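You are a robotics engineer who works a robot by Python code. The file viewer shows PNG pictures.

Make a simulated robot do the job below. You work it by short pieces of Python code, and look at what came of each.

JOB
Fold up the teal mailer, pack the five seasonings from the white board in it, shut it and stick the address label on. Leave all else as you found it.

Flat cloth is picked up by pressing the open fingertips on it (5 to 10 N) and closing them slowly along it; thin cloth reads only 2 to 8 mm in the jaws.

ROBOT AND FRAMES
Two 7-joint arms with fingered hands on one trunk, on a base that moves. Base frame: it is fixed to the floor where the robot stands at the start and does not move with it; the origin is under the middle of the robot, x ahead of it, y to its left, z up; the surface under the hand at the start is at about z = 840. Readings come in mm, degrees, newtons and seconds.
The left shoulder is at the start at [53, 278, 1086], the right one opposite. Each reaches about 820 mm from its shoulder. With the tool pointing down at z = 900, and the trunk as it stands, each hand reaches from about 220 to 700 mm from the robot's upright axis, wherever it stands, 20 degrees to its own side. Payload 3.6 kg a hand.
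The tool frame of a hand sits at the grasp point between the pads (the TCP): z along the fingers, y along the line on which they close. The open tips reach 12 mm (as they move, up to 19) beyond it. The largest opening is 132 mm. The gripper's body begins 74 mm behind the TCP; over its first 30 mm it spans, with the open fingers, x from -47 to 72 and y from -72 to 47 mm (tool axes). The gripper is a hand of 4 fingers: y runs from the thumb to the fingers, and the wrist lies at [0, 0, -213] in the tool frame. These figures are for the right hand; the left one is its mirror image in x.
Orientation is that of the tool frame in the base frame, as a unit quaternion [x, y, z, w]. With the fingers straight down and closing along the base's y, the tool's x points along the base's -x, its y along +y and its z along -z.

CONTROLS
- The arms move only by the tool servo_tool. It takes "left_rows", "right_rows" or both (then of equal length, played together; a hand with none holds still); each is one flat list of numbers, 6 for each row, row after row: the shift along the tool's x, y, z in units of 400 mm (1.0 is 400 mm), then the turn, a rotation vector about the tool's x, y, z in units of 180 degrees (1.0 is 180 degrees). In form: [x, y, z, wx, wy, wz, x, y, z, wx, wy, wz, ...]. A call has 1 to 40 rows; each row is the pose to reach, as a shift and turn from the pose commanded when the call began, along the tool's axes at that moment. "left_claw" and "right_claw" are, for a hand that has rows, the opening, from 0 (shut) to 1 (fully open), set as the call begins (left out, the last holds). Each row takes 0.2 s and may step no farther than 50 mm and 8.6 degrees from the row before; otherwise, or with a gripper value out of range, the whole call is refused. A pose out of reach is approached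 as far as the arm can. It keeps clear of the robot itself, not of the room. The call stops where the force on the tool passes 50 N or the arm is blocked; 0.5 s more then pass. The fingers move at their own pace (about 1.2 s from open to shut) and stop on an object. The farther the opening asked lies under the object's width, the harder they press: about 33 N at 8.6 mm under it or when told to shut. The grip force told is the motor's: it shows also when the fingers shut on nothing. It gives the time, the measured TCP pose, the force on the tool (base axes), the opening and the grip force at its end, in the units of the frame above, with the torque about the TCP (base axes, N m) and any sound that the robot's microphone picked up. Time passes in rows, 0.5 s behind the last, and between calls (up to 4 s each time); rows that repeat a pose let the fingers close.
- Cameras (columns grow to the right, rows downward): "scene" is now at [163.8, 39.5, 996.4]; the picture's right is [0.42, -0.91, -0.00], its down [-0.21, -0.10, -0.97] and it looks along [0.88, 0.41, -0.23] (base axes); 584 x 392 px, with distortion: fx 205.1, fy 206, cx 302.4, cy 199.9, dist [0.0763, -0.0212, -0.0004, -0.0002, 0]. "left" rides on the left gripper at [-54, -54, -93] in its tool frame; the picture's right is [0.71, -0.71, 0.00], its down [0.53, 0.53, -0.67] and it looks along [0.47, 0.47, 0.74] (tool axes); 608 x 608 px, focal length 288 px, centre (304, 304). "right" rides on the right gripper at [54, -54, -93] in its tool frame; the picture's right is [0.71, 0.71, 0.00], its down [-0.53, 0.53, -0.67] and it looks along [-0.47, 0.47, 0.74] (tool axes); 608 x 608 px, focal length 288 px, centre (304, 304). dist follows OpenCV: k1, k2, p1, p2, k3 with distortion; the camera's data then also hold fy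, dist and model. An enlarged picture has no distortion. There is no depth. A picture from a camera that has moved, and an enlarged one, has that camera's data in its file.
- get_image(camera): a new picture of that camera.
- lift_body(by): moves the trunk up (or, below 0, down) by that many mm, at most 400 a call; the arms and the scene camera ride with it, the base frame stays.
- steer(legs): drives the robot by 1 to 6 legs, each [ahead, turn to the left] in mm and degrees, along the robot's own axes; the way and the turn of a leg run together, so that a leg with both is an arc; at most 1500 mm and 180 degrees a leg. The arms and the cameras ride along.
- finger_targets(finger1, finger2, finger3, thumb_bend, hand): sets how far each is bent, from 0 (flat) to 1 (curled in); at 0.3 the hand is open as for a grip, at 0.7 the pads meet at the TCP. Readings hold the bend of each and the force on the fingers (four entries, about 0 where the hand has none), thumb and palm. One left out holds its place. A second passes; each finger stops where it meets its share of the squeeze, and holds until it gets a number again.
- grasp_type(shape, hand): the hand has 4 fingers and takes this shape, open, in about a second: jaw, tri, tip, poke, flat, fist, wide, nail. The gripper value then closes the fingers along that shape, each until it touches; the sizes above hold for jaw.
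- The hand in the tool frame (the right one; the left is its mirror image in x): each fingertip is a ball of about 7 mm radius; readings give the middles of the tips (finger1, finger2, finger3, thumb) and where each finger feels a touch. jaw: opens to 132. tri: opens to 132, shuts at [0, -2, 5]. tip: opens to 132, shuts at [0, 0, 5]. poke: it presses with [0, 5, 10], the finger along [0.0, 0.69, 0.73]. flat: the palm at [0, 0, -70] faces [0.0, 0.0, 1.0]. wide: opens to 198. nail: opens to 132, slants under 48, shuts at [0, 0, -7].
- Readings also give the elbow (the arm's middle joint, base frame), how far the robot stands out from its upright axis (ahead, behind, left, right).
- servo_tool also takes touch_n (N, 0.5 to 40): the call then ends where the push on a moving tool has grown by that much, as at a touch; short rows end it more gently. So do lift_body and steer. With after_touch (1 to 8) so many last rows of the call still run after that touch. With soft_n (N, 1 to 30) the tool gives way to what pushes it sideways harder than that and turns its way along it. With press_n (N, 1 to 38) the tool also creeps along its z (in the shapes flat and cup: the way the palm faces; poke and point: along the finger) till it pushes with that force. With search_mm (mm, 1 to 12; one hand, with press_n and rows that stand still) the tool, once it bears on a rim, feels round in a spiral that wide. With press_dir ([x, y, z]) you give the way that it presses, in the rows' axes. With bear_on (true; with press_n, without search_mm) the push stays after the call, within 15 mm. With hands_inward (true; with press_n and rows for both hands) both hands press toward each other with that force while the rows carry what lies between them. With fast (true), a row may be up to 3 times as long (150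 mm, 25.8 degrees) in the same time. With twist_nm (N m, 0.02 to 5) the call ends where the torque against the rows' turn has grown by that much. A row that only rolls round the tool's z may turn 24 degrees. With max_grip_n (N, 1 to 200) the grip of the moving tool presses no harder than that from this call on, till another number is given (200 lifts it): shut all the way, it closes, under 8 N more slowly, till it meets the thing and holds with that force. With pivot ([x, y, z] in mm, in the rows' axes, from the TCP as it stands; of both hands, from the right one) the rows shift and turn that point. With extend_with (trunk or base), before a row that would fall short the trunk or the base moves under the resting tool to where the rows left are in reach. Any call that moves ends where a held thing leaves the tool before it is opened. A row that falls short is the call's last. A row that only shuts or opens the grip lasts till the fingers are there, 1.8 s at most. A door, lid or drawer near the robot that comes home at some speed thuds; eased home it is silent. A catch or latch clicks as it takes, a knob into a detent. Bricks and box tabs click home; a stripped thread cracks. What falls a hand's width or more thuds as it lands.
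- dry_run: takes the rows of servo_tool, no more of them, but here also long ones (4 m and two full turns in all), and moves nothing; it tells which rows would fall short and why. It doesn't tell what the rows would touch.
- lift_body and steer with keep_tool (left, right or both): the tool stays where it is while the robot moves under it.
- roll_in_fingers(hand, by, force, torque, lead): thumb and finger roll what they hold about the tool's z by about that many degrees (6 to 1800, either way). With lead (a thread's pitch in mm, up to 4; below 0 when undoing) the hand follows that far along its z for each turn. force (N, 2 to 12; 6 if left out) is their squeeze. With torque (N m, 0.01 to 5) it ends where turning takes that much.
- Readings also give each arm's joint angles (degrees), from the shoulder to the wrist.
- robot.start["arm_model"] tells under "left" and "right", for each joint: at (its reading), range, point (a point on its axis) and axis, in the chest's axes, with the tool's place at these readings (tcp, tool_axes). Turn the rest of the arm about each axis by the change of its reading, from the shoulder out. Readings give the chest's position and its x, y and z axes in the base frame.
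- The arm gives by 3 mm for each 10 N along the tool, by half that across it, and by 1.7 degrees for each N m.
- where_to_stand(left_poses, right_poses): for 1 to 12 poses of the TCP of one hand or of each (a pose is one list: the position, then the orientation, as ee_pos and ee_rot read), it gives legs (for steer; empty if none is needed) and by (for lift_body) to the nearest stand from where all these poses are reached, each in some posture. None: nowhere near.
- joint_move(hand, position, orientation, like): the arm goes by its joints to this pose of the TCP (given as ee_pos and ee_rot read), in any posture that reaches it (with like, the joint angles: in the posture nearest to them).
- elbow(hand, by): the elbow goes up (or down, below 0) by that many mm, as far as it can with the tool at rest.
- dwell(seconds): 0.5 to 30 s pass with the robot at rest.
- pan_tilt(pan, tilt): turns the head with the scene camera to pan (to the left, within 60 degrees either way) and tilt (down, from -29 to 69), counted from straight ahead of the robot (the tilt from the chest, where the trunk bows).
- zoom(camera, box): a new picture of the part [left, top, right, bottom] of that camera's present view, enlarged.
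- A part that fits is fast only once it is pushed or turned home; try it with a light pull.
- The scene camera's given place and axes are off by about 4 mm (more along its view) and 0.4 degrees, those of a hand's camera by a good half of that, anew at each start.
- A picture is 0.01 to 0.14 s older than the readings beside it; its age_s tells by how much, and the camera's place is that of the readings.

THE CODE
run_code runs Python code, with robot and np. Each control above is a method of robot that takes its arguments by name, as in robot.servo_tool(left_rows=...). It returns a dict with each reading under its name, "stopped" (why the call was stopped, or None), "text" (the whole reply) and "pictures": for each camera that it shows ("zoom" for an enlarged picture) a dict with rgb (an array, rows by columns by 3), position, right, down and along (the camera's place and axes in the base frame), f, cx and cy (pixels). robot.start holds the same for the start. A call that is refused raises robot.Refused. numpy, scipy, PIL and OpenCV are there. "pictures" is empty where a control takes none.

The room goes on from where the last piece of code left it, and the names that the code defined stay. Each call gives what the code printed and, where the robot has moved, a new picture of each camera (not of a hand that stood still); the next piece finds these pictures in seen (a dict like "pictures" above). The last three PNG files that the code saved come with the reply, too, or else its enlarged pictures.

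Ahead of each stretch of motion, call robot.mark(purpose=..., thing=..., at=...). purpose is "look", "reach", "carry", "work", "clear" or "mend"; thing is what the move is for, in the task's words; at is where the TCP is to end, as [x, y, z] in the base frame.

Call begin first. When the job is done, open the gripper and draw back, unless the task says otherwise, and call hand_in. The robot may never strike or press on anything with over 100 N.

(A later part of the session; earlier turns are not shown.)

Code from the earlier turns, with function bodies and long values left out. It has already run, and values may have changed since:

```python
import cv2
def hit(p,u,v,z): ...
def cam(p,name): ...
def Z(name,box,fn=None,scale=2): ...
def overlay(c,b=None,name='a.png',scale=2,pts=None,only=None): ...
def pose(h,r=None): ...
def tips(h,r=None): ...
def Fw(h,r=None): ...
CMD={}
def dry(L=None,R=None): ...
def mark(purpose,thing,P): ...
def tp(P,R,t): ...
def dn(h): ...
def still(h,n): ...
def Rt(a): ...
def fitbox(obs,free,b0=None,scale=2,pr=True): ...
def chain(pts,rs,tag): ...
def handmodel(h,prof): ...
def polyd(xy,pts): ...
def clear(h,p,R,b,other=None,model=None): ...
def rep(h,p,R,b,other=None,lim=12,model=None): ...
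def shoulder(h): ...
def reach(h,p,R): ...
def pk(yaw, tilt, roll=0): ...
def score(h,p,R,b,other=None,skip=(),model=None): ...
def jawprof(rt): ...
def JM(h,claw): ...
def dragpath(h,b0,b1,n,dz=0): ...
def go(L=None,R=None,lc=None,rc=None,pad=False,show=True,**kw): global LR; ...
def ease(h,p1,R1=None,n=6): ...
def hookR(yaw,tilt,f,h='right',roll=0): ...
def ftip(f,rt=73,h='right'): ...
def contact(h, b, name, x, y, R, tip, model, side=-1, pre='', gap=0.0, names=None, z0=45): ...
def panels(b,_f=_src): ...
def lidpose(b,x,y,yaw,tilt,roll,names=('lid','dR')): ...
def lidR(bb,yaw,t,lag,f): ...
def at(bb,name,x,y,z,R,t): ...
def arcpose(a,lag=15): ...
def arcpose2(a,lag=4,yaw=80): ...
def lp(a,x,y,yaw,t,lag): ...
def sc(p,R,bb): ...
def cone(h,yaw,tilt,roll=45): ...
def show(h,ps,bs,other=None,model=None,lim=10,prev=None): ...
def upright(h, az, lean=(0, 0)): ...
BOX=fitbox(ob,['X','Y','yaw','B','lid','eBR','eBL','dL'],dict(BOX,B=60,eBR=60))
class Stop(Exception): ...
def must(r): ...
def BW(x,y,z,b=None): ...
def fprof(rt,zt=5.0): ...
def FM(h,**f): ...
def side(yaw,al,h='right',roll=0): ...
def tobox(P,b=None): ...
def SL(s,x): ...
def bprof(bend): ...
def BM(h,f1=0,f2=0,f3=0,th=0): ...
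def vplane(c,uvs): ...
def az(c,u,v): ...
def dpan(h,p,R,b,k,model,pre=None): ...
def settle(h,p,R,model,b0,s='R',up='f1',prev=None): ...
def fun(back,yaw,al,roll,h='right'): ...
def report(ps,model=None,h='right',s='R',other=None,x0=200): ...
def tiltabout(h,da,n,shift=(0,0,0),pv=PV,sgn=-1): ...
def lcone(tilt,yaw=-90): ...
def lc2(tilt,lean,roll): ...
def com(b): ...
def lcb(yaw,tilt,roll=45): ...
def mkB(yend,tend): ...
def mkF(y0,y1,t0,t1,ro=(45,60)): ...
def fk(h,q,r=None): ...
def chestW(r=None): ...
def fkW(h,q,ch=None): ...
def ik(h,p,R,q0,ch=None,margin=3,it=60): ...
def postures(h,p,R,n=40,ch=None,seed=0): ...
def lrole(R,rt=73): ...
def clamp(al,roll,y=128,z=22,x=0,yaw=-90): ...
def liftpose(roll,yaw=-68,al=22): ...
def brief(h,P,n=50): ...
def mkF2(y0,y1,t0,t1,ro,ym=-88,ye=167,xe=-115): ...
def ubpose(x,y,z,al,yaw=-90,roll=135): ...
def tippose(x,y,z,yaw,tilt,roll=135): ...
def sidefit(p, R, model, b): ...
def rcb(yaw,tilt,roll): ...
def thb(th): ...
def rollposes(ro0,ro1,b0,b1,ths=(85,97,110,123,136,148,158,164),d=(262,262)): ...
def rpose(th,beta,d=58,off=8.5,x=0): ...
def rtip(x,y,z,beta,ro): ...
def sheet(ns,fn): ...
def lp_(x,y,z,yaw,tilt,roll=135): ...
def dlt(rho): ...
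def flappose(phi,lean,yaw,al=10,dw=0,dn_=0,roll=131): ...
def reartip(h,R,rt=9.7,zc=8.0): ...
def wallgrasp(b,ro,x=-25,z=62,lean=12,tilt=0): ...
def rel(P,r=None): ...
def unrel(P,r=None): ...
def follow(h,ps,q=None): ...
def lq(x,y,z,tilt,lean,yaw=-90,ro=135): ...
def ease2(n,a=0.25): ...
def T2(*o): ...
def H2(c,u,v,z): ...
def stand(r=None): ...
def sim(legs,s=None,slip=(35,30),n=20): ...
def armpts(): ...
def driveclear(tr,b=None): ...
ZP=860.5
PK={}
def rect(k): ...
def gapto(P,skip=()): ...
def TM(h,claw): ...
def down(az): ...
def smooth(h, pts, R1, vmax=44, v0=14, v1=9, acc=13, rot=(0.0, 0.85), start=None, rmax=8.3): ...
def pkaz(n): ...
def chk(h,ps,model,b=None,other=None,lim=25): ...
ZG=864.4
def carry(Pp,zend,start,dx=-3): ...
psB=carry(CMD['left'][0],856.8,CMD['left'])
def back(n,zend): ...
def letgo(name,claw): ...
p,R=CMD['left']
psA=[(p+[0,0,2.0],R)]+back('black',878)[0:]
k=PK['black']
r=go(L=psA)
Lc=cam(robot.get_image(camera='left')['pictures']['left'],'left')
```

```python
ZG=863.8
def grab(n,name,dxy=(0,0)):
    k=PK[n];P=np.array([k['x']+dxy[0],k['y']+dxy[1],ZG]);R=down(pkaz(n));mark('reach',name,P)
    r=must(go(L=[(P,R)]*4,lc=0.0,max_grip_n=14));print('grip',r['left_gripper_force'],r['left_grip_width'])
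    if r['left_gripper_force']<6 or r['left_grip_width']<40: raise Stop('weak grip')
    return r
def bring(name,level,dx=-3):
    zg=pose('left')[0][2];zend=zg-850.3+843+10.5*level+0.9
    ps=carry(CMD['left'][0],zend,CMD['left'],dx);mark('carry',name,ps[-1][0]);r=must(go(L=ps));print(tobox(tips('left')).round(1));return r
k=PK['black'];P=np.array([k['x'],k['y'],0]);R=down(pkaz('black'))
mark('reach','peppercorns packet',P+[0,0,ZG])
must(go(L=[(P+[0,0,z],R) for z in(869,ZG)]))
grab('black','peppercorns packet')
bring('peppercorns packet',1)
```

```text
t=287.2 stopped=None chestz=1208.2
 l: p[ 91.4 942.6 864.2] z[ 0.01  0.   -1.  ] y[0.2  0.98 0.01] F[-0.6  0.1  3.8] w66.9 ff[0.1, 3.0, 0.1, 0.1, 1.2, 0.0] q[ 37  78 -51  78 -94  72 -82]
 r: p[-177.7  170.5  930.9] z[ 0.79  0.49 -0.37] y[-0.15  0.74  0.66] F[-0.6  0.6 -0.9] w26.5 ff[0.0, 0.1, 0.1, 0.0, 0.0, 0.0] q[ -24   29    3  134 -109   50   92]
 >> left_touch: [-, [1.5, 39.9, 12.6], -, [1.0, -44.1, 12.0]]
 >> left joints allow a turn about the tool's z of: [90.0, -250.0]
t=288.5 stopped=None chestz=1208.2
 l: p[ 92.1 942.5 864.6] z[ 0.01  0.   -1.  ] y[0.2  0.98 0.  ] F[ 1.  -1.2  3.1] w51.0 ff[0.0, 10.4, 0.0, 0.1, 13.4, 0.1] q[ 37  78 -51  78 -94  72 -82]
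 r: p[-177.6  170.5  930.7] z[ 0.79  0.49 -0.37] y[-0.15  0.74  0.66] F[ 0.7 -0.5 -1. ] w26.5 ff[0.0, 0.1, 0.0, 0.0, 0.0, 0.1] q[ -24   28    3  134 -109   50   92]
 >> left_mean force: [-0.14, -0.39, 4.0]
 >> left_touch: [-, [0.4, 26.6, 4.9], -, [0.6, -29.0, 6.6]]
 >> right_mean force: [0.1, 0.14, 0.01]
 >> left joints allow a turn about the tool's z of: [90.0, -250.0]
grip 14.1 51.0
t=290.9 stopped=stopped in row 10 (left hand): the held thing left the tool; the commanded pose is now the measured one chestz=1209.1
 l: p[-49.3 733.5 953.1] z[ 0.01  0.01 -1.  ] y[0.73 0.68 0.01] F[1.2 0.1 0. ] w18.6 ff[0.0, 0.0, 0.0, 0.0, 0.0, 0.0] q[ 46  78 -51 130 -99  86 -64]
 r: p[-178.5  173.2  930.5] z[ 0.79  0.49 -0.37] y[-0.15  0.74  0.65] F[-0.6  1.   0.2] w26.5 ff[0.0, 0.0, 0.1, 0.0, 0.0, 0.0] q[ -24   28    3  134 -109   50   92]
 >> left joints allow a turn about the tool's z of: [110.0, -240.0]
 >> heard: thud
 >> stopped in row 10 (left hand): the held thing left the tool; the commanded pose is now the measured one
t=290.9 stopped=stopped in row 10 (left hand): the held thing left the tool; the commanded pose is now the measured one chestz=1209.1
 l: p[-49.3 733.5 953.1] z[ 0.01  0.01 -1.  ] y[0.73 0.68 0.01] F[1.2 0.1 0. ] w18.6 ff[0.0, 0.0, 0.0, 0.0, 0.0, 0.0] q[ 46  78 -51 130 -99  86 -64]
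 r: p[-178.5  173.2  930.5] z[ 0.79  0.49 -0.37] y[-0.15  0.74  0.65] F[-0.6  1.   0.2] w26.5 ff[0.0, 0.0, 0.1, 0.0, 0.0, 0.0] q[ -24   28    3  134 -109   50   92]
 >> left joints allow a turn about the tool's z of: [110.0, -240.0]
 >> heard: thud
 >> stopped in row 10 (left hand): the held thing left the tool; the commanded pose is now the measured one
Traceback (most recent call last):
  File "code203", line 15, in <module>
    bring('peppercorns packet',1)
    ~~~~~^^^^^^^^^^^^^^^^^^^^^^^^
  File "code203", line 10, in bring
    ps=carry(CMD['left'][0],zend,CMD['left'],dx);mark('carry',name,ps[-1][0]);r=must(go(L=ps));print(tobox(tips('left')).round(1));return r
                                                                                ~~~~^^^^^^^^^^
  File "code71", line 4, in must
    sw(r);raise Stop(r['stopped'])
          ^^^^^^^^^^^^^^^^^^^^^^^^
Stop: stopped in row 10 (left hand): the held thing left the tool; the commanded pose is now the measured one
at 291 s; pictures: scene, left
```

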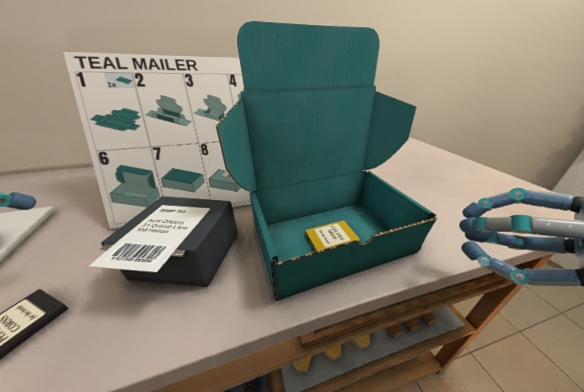

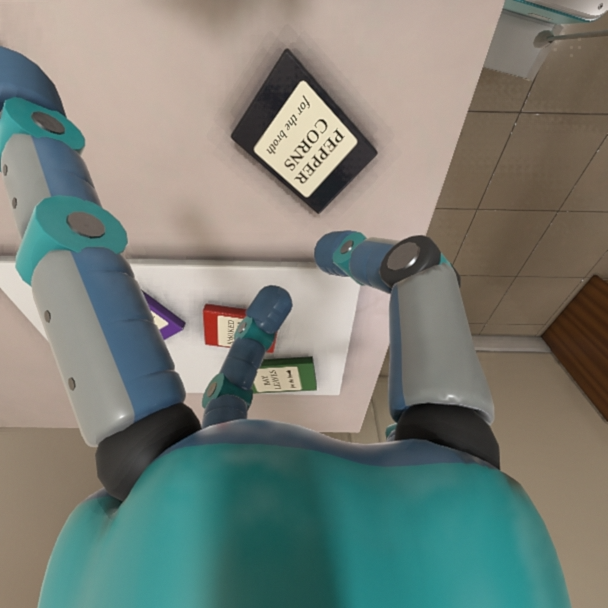

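```python
zl=Z('left',[200,30,410,240],'a.png');zq=Z('scene',[0,260,110,392],'b.png')
```

```text
at 291 s; pictures: a.png, b.png
```

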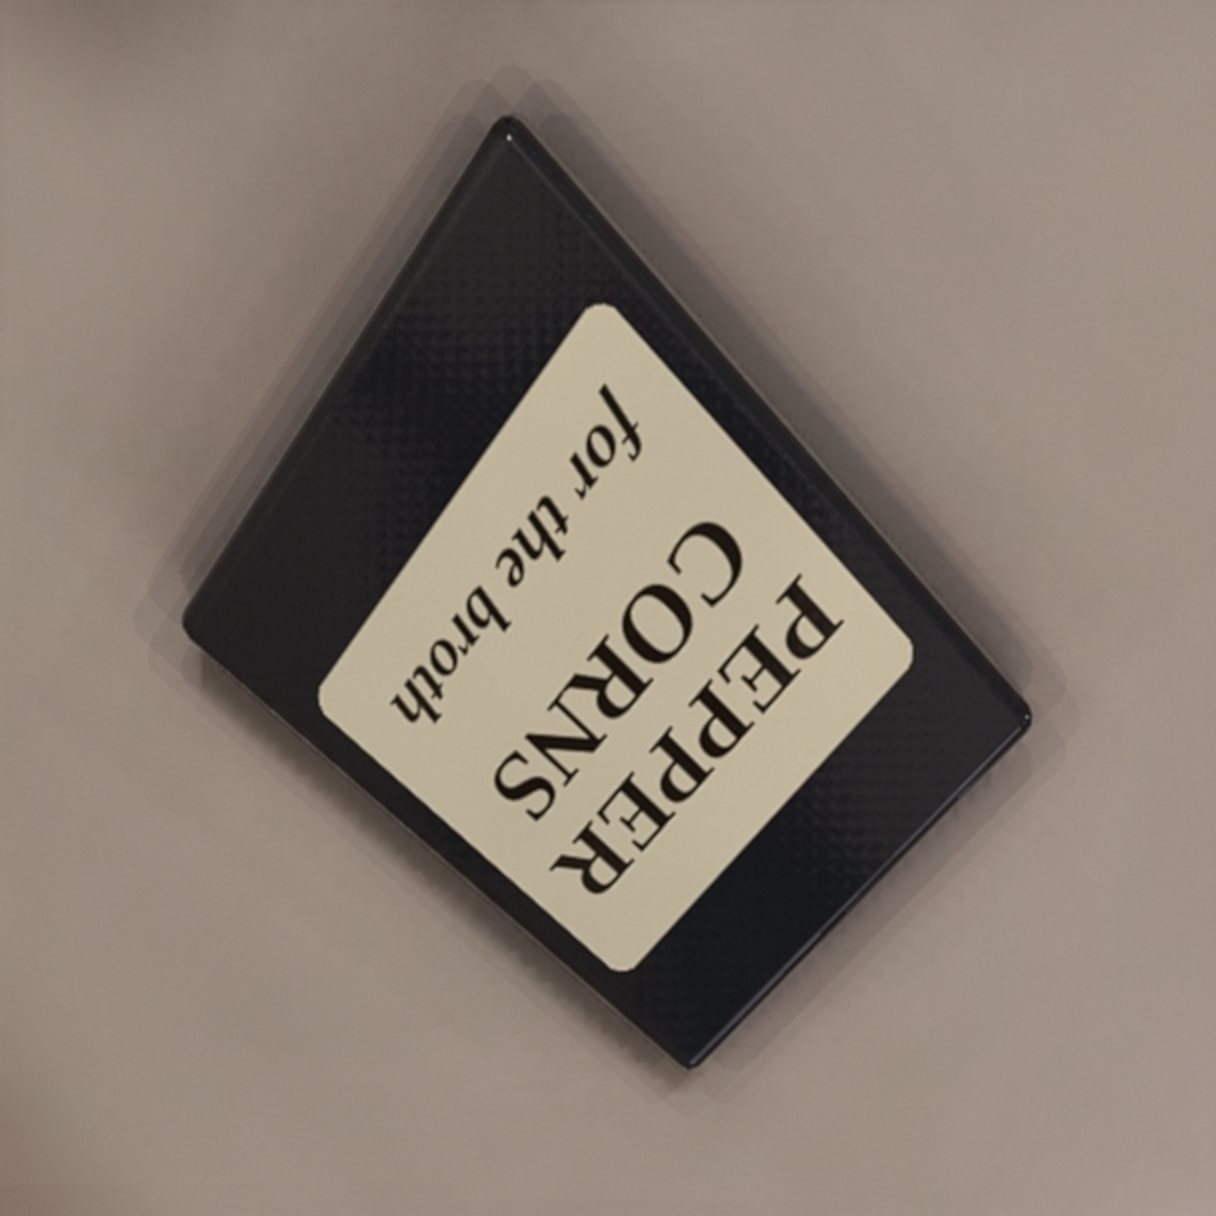

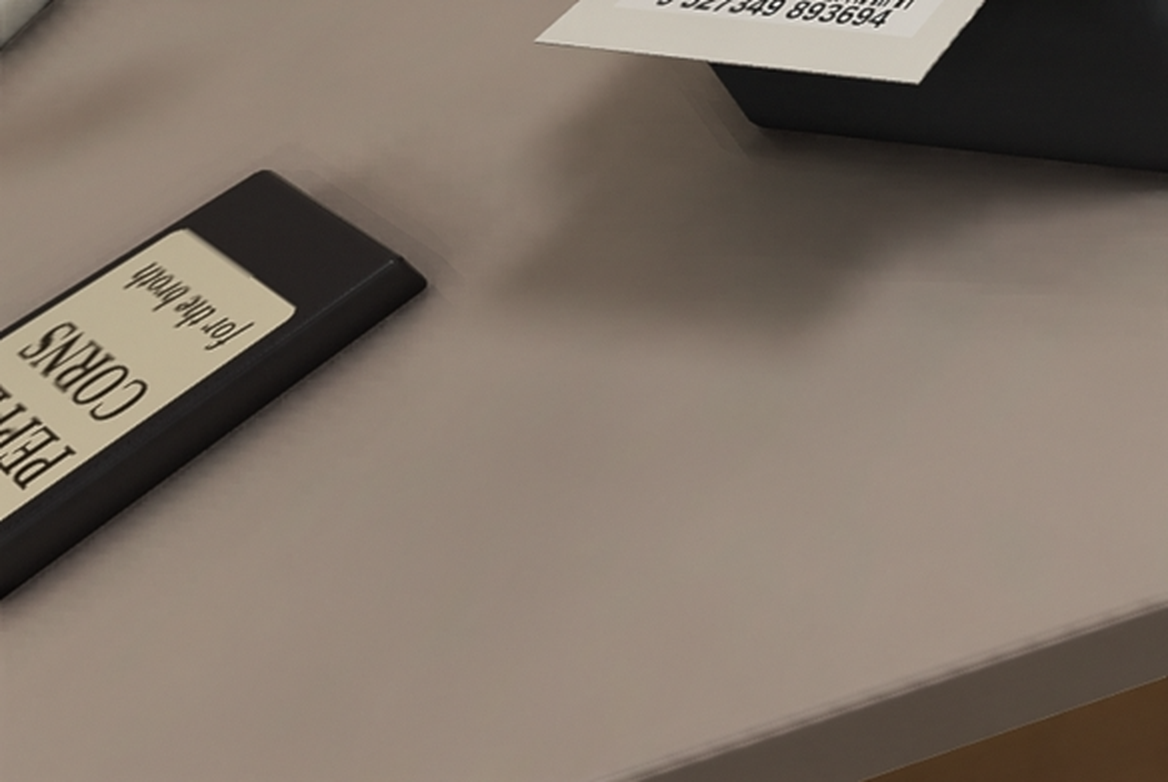

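```python
def fitrect(c,px,z):
    Q=np.array([hit(c,u/2,v/2,z) for u,v in px])[:,:2];e1=(Q[1]-Q[0]+Q[2]-Q[3])/2;e2=(Q[2]-Q[1]+Q[3]-Q[0])/2
    if np.linalg.norm(e1)<np.linalg.norm(e2): e1,e2=e2,e1
    a1=np.degrees(np.arctan2(e1[1],e1[0]));a2=np.degrees(np.arctan2(e2[1],e2[0]))+90;a=a1+0.4*((a2-a1+90)%180-90);a=(a+90)%180-90
    return dict(x=round(Q[:,0].mean(),1),y=round(Q[:,1].mean(),1),a=round(a,1),L=round(np.linalg.norm(e1),1),W=round(np.linalg.norm(e2),1))
PK['black']=fitrect(zl,[(508,122),(1036,718),(690,1072),(178,622)],850.0);print(PK['black'],pkaz('black'))
del PK['yellow']
k=PK['black'];P=np.array([k['x'],k['y'],0]);R=down(pkaz('black'))
CMD['left']=pose('left');ps=smooth('left',[P+[1,3,895],P+[0,0,875],P+[0,0,858]],R,rot=(0,0.8),v0=14,v1=6,vmax=22);chk('left',ps,JM('left',0.68),lim=40);dry(L=ps)
mark('mend','peppercorns packet: pick it up from the table',P+[0,0,854])
r=robot.grasp_type(shape='jaw',hand='left');LR=r
r=must(go(L=ps,lc=0.67));print(r['left_fingertips'])
Lc=cam(robot.get_image(camera='left')['pictures']['left'],'left')
overlay(Lc,None,'b.png',pts=[[*q,850] for q in rect(k)])
```

```text
{'x': np.float64(-50.6), 'y': np.float64(703.5), 'a': np.float64(-43.5), 'L': np.float64(73.4), 'W': np.float64(53.4)} 46.5
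6 rows [('table', (5.7, 'f1d', 5)), ('disp', (26.5, 'cam', 5))]
every row is in reach
left fingertips at the last pose, as now bent (base frame): [[361.0, 564.0, 866.0], [277.0, 611.0, 852.0], [184.0, 638.0, 867.0], [270.0, 594.0, 853.0]]
t=294.0 stopped=None chestz=1210.0
 l: p[-50.2 703.7 854.9] z[-0.  0. -1.] y[0.69 0.72 0.  ] F[ 0.4 -0.4  0.5] w87.8 ff[0.0, 0.1, 0.0, 0.1, 0.1, 0.1] q[  40   66  -59  122 -114   82  -58]
 r: p[-177.2  170.3  931.1] z[ 0.79  0.49 -0.37] y[-0.15  0.74  0.66] F[ 0.4 -0.4  0.8] w26.5 ff[0.0, 0.0, 0.0, 0.1, 0.0, 0.1] q[ -24   28    3  134 -109   50   92]
 >> left joints allow a turn about the tool's z of: [120.0, -250.0]
[[-50.7, 0.0, 6.5], [0.0, 49.3, 4.9], [50.6, 0.4, 4.2], [0.0, -50.2, 5.4]]
at 294 s; pictures: scene, left, b.png
```

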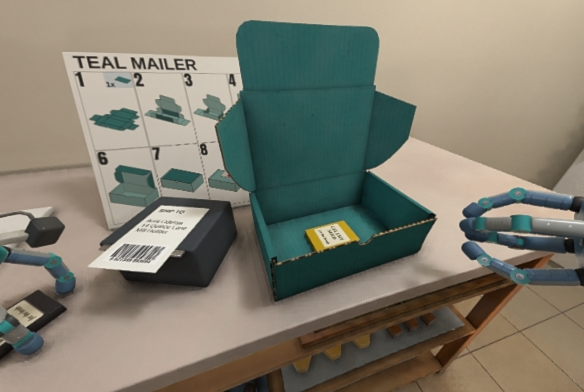

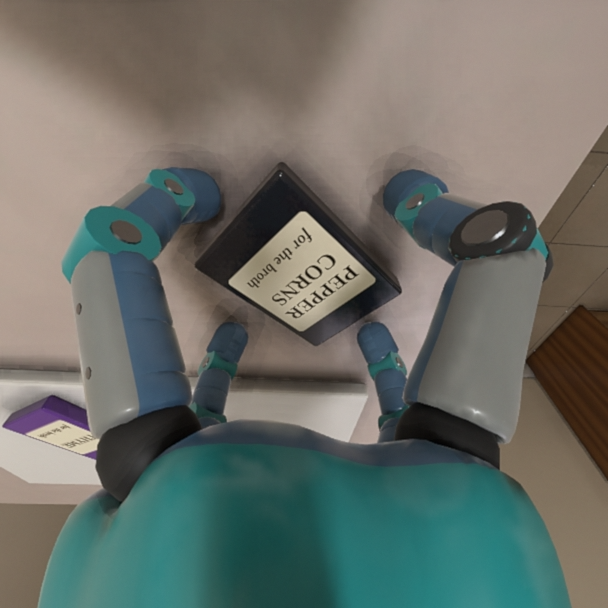

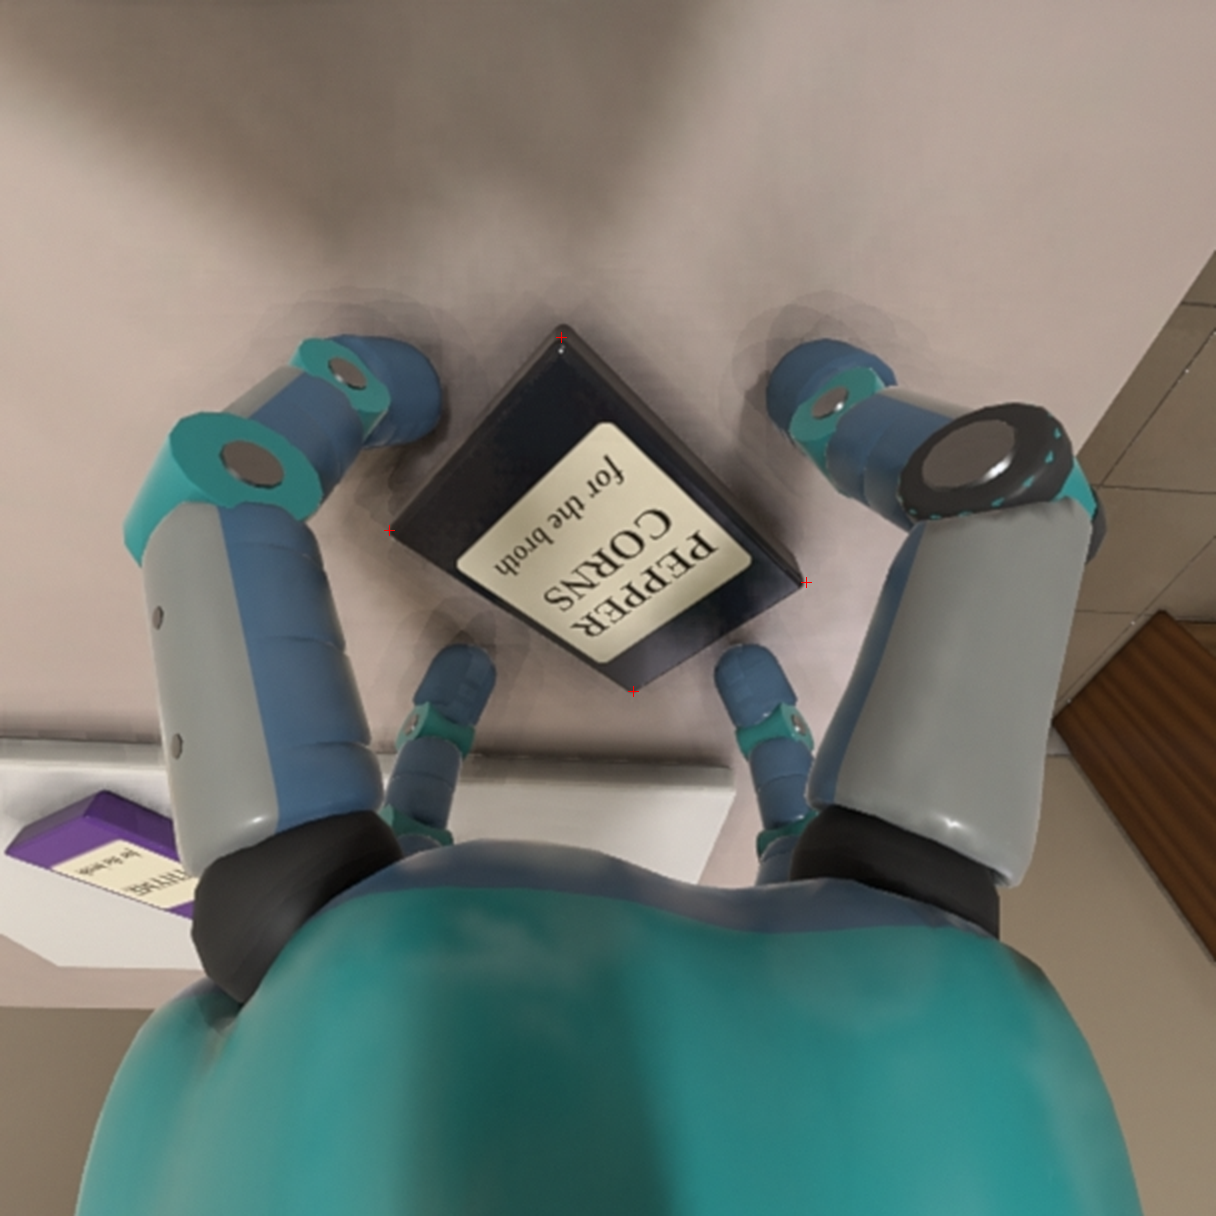

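```python
mark('mend','peppercorns packet: pick it up from the table',P+[0,0,854])
r=must(go(L=still('left',2),press_n=3))
r=must(go(L=still('left',6),lc=0.0,max_grip_n=6,press_n=3));print(r['left_fingertips'],r['left_gripper_force'])
La=cam(robot.get_image(camera='left')['pictures']['left'],'left')
```

```text
t=294.7 stopped=None chestz=1210.0
 l: p[-50.9 705.1 854.2] z[-0.  0. -1.] y[0.69 0.72 0.  ] F[-0.  -0.1  0.6] w88.2 ff[0.1, 0.0, 0.1, 0.0, 0.1, 0.0] q[  40   66  -59  122 -114   82  -59]
 r: p[-177.2  170.3  931.1] z[ 0.79  0.49 -0.37] y[-0.15  0.74  0.66] F[0.1 0.3 0.7] w26.5 ff[0.1, 0.0, 0.0, 0.1, 0.0, 0.0] q[ -24   28    3  134 -109   50   92]
 >> left_mean force: [-0.12, -0.08, 0.27]
 >> right_mean force: [-0.42, -0.2, -0.14]
 >> left joints allow a turn about the tool's z of: [120.0, -250.0]
t=298.2 stopped=None chestz=1210.0
 l: p[-50.8 704.3 853.5] z[-0.  0. -1.] y[0.69 0.72 0.  ] F[-1.1  1.3  3.2] w57.8 ff[4.6, 5.6, 5.0, 0.0, 5.5, 0.0] q[  40   66  -59  122 -114   82  -59]
 r: p[-177.4  170.3  931.1] z[ 0.79  0.49 -0.37] y[-0.15  0.74  0.66] F[0.1 0.7 0.5] w26.5 ff[0.0, 0.0, 0.1, 0.0, 0.0, 0.1] q[ -24   28    3  134 -109   50   92]
 >> left_mean force: [-0.65, 0.36, 3.25]
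 >> left_touch: [[-37.4, 0.5, 5.2], [-0.4, 27.8, 5.2], [38.4, -0.4, 4.8], [0.6, -27.0, 5.3]]
 >> right_mean force: [-0.14, -0.03, -0.08]
 >> left joints allow a turn about the tool's z of: [120.0, -250.0]
[[-42.0, 0.2, 5.5], [-0.2, 32.4, 5.2], [41.4, 0.6, 5.3], [-0.5, -32.9, 4.5]] 5.8
at 298 s; pictures: scene, left
```

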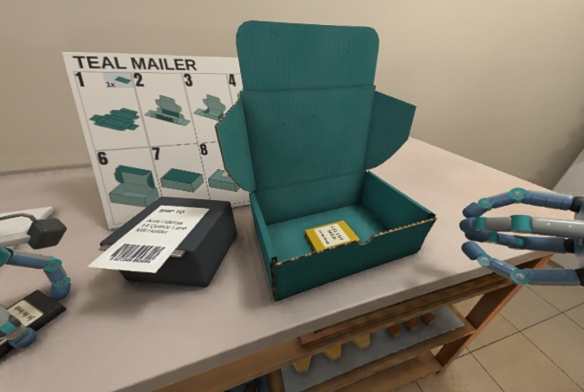

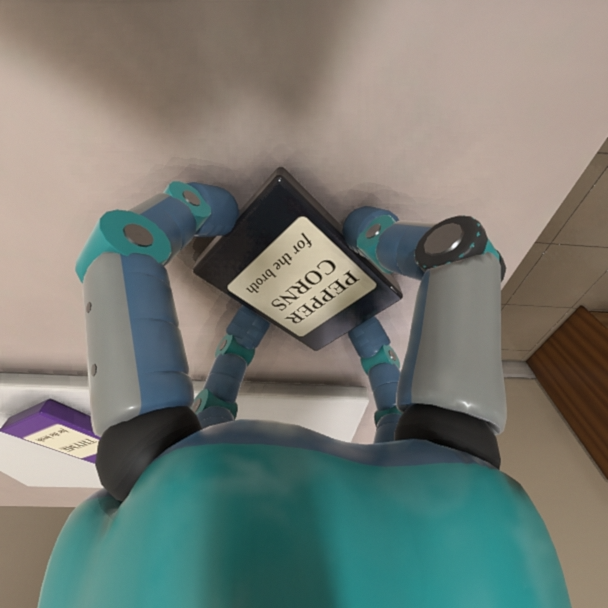

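```python
za=Z('left',[180,150,420,370],'a.png')
p,R=pose('left');CMD['left']=(p+[0,0,-1],R)
mark('carry','peppercorns packet',p+[0,0,16])
r=must(go(L=[(p+[0,0,z],R) for z in(3,9,15)]));print(r['left_fingertips'],r['left_gripper_force'])
zb=Z('left',[180,150,420,370],'b.png')
def shift(za,zb,box=(200,220,420,440)):
    g=lambda c:cv2.cvtColor(c['rgb'],cv2.COLOR_RGB2GRAY).astype(np.float32)
    A,B=g(za),g(zb);x0,y0,x1,y1=box;m=cv2.matchTemplate(B,A[y0:y1,x0:x1],cv2.TM_CCOEFF_NORMED);_,v,_,l=cv2.minMaxLoc(m);return l[0]-x0,l[1]-y0,round(v,2)
print(shift(za,zb),za['f'])
```

```text
t=299.1 stopped=None chestz=1210.0
 l: p[-49.8 703.8 866.6] z[-0.  0. -1.] y[0.69 0.72 0.  ] F[-0.1  0.7 -0.3] w57.4 ff[4.4, 5.4, 4.6, 0.0, 5.2, 0.1] q[  41   67  -58  123 -112   83  -58]
 r: p[-177.1  170.3  931.1] z[ 0.79  0.49 -0.37] y[-0.15  0.74  0.66] F[-0.1 -0.3  0. ] w26.5 ff[0.1, 0.1, 0.1, 0.0, 0.0, 0.0] q[ -24   28    3  134 -109   50   92]
 >> left_touch: [[-38.1, 0.3, 4.9], [-0.3, 28.2, 5.8], [37.2, -0.3, 5.1], [0.1, -27.6, 4.5]]
 >> left joints allow a turn about the tool's z of: [120.0, -250.0]
[[-42.0, 0.2, 5.5], [-0.2, 32.4, 5.2], [41.4, 0.6, 5.3], [-0.5, -32.9, 4.5]] 6.0
(0, -2, 0.99) 728.8
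at 299 s; pictures: scene, left, a.png, b.png
```

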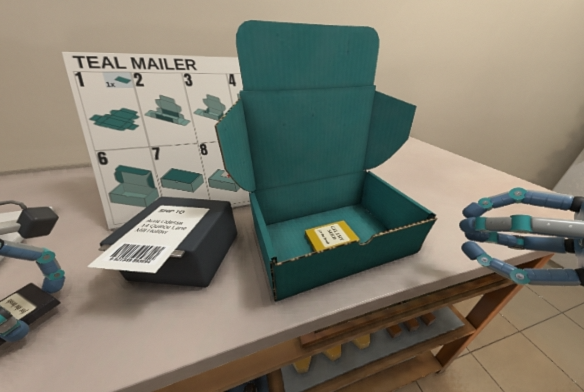

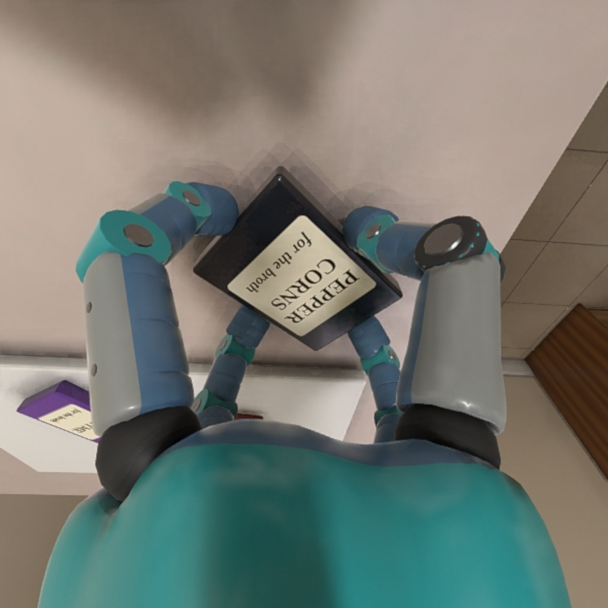

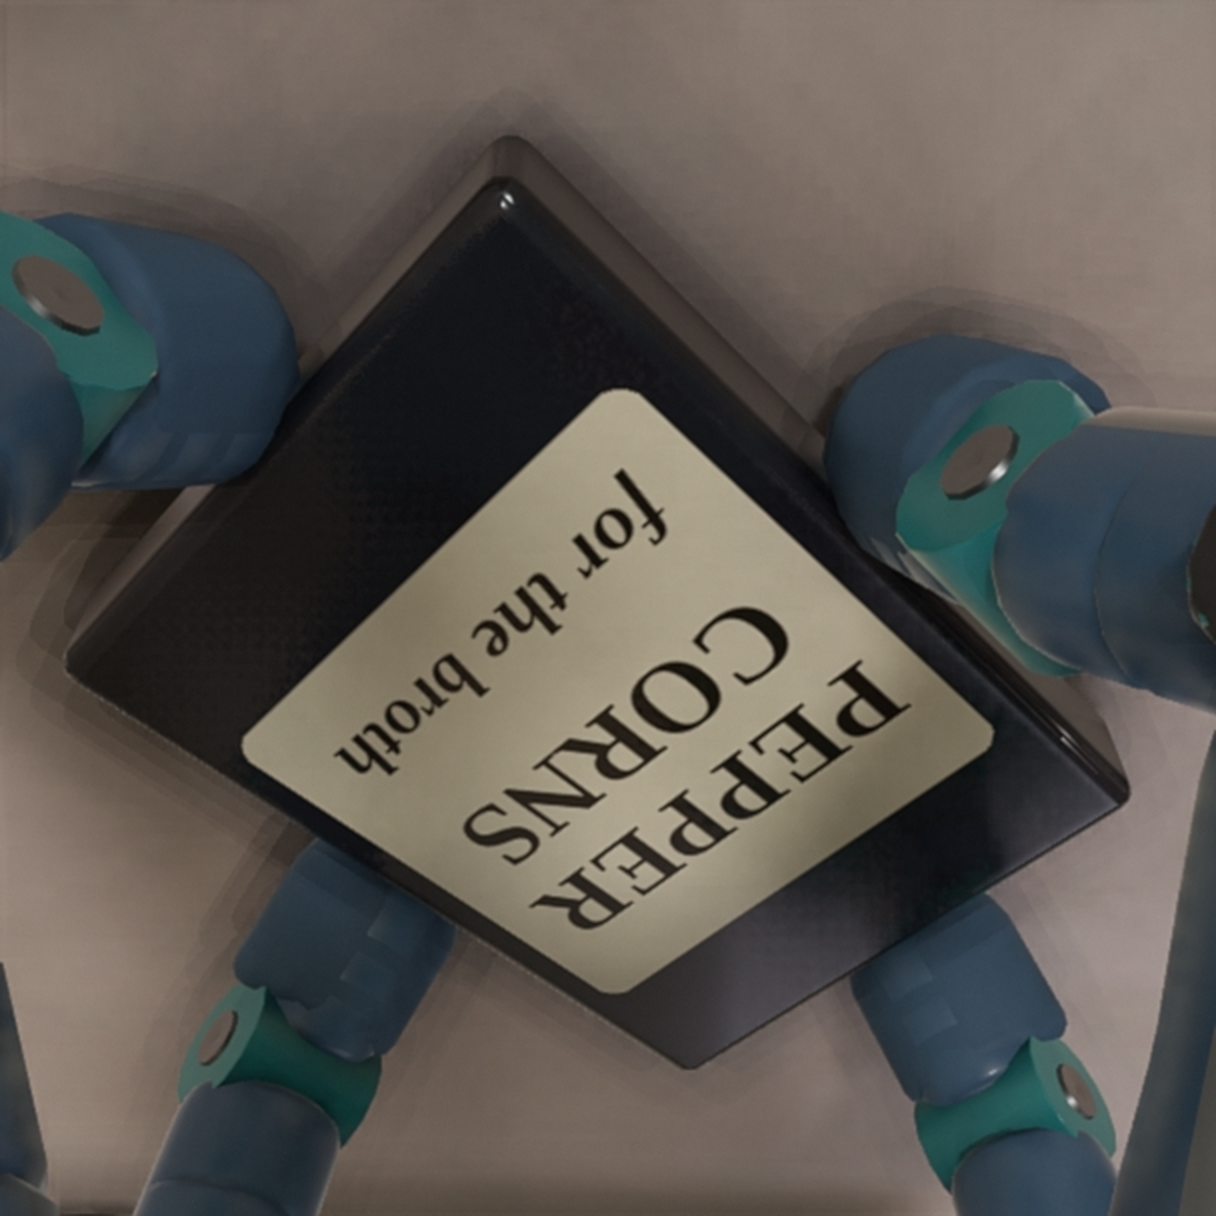

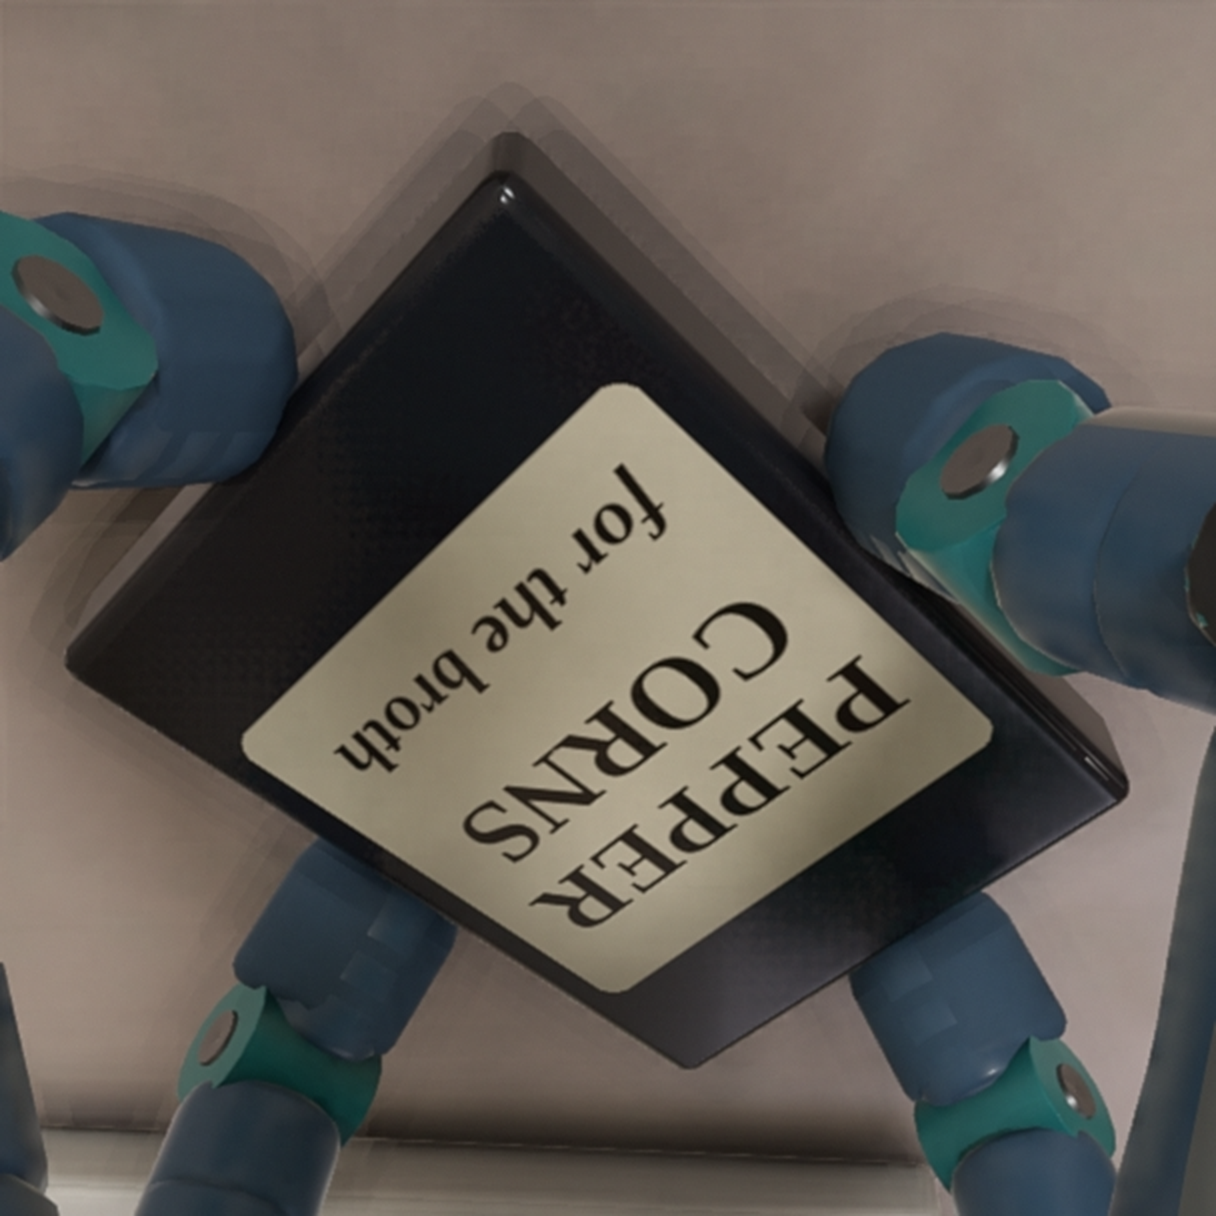

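```python
p=CMD['left'][0];zend=843+10.5+13.6+1.2;Pb=BW(-2,0,0);Pb[2]=zend
ps=smooth('left',[p+[-3,-4,30],[-75,650,945],[-94,560,960],[-96,440,960],[Pb[0]-15,Pb[1]+28,958],[Pb[0]-1,Pb[1]+1,936],Pb],down(0),rot=(0.05,0.72),v0=10,v1=5,acc=11,vmax=46)
chk('left',ps,JM('left',0.53),other=pose('right'),lim=30)
mark('carry','peppercorns packet',Pb)
r=must(go(L=ps));print(tobox(tips('left')).round(1),r['left_gripper_force'])
zc=Z('left',[180,150,420,370],'b.png');print(shift(za,zc))
```

```text
16 rows [('F', (10.4, 'thp', 15)), ('dL', (11.3, 'f2p', 8)), ('base', (13.0, 'f1d', 15)), ('B', (14.9, 'f2p', 15)), ('table', (16.0, 'f1d', 15)), ('lid', (16.7, 'f2p', 13)), ('disp', (19.2, 'f1d', 3)), ('tL', (29.4, 'f3d', 9))]
t=302.6 stopped=None chestz=1210.1
 l: p[-52.  296.4 870.5] z[ 0. -0. -1.] y[1. 0. 0.] F[-0.  -0.6 -0.5] w57.3 ff[4.4, 5.3, 4.2, 0.0, 5.1, 0.0] q[  78   -3  -76   56 -106   82  -94]
 r: p[-177.1  170.2  931. ] z[ 0.79  0.49 -0.37] y[-0.15  0.74  0.66] F[0.2 0.6 0. ] w26.5 ff[0.0, 0.0, 0.0, 0.0, 0.1, 0.1] q[ -24   28    3  134 -109   50   92]
 >> left_touch: [[-37.8, 0.1, 5.1], [0.4, 28.4, 4.4], [37.1, 0.3, 4.9], [0.1, -26.6, 4.5]]
 >> left joints allow a turn about the tool's z of: [80.0, -200.0]
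[[ -0.7 -41.8  23.6]
 [ 31.4   0.   23.9]
 [ -0.4  41.6  23.6]
 [-33.9  -0.3  24.4]] 6.0
(-1, -2, 0.78)
at 303 s; pictures: scene, left, b.png
```

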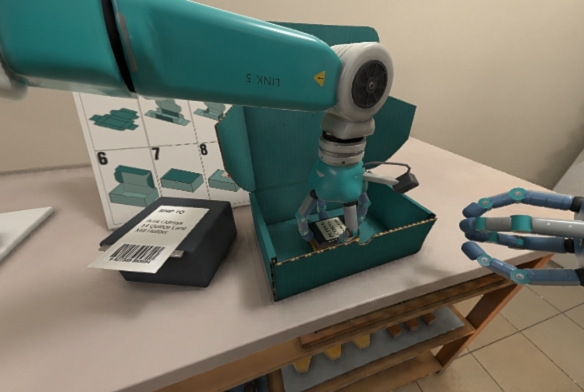

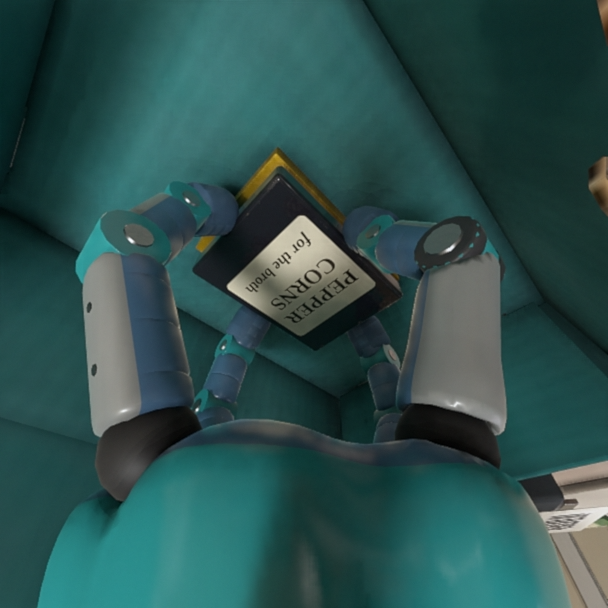

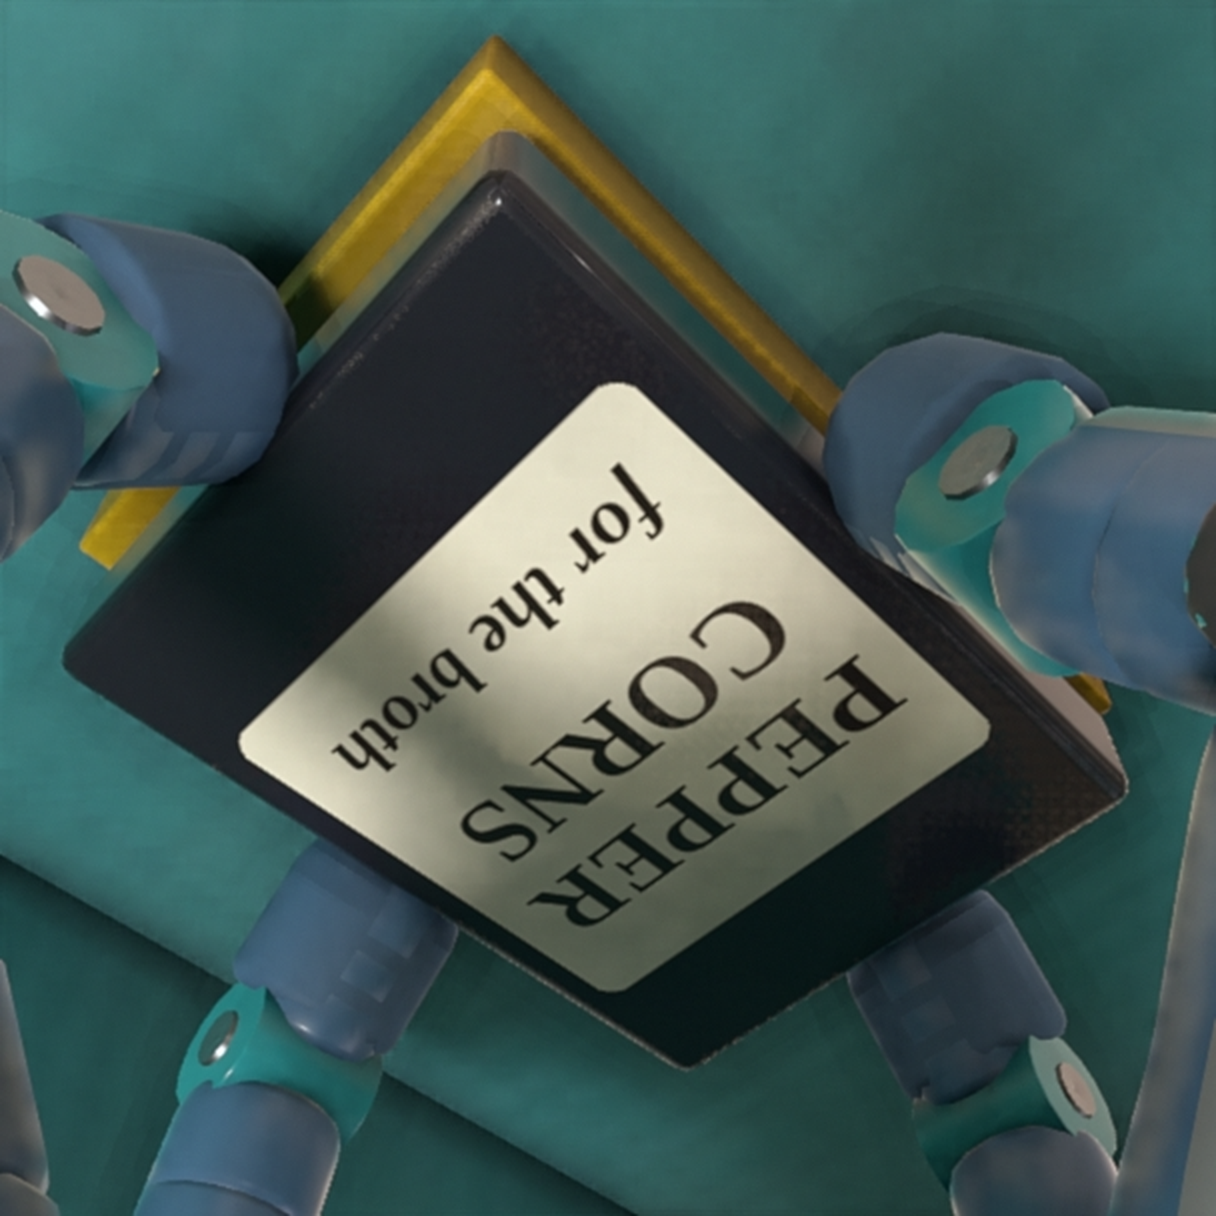

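```python
import inspect
from PIL import Image
s=robot.get_image(camera='scene')['pictures']['scene'];l=robot.get_image(camera='left')['pictures']['left']
Image.fromarray(s['rgb']).resize((1168,784)).save('s.png');Image.fromarray(l['rgb']).resize((912,912)).save('l.png')
```

```text
at 303 s; pictures: s.png, l.png
```

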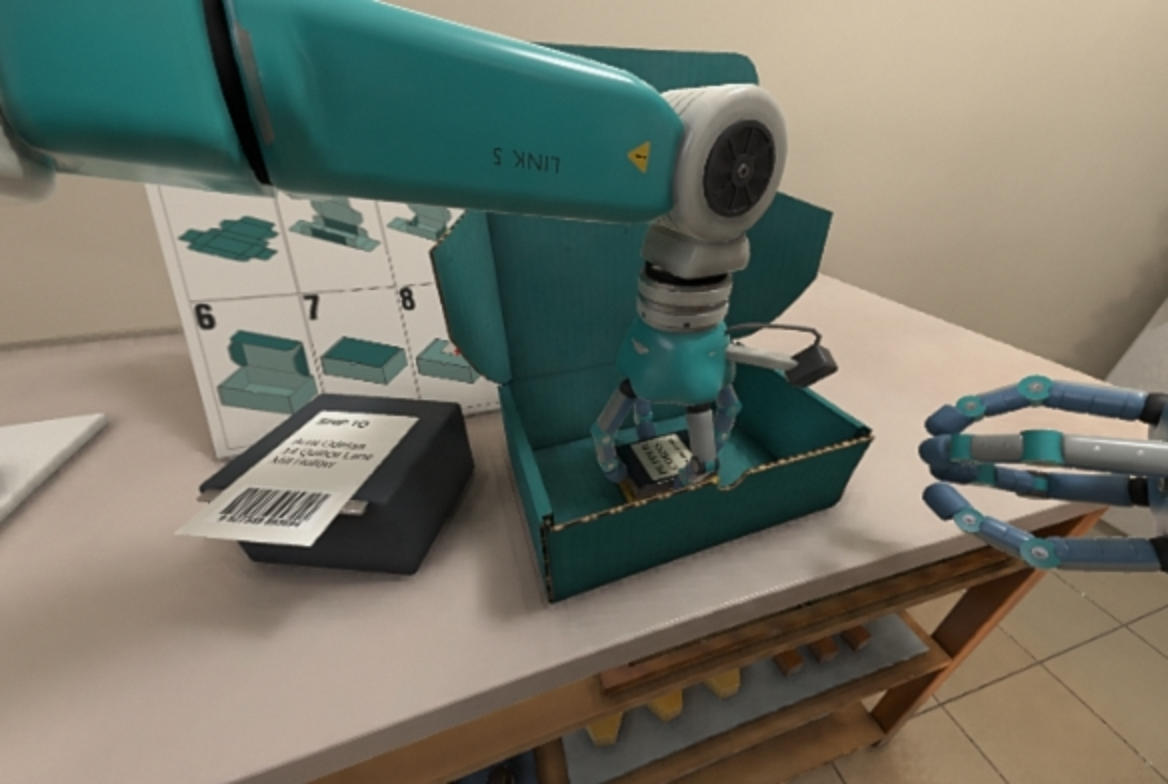

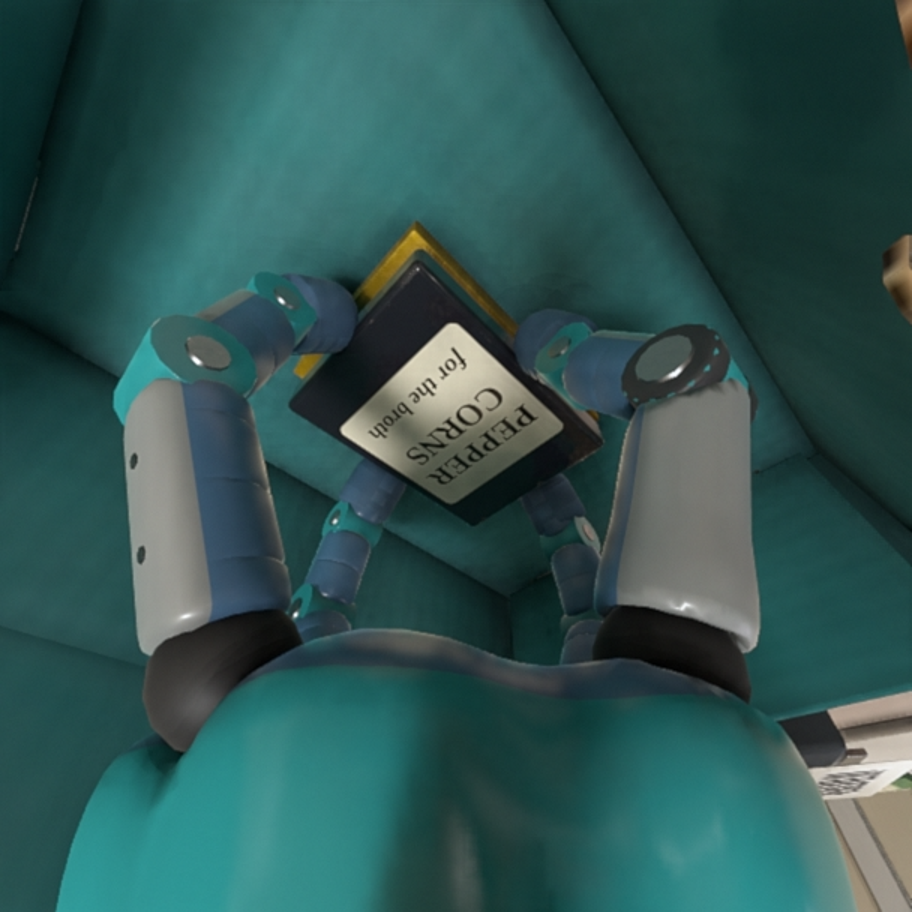

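```python
PK.pop('black',None)
p,R=CMD['left']
mark('carry','peppercorns packet',[p[0],p[1],867])
r=go(L=[(p+[0,0,-2.2],R),(p+[0,0,-3.5],R)])
print(Fw('left'))
```

```text
t=303.5 stopped=None chestz=1210.1
 l: p[-53.1 296.8 867.2] z[ 0. -0. -1.] y[1. 0. 0.] F[ 0.4  0.7 -0.2] w57.3 ff[4.3, 5.4, 4.3, 0.0, 5.2, 0.0] q[  78   -3  -76   56 -106   82  -94]
 r: p[-177.1  170.2  931. ] z[ 0.79  0.49 -0.37] y[-0.15  0.74  0.66] F[-0.2 -0.7  0.1] w26.5 ff[0.1, 0.0, 0.0, 0.0, 0.0, 0.0] q[ -24   28    3  134 -109   50   92]
 >> left_touch: [[-37.9, 0.5, 4.8], [0.0, 28.1, 5.1], [37.8, -0.3, 5.4], [-0.1, -27.0, 5.0]]
 >> left joints allow a turn about the tool's z of: [80.0, -200.0]
[ 0.37632428  0.71300774 -0.2       ]
at 303 s; pictures: scene, left
```

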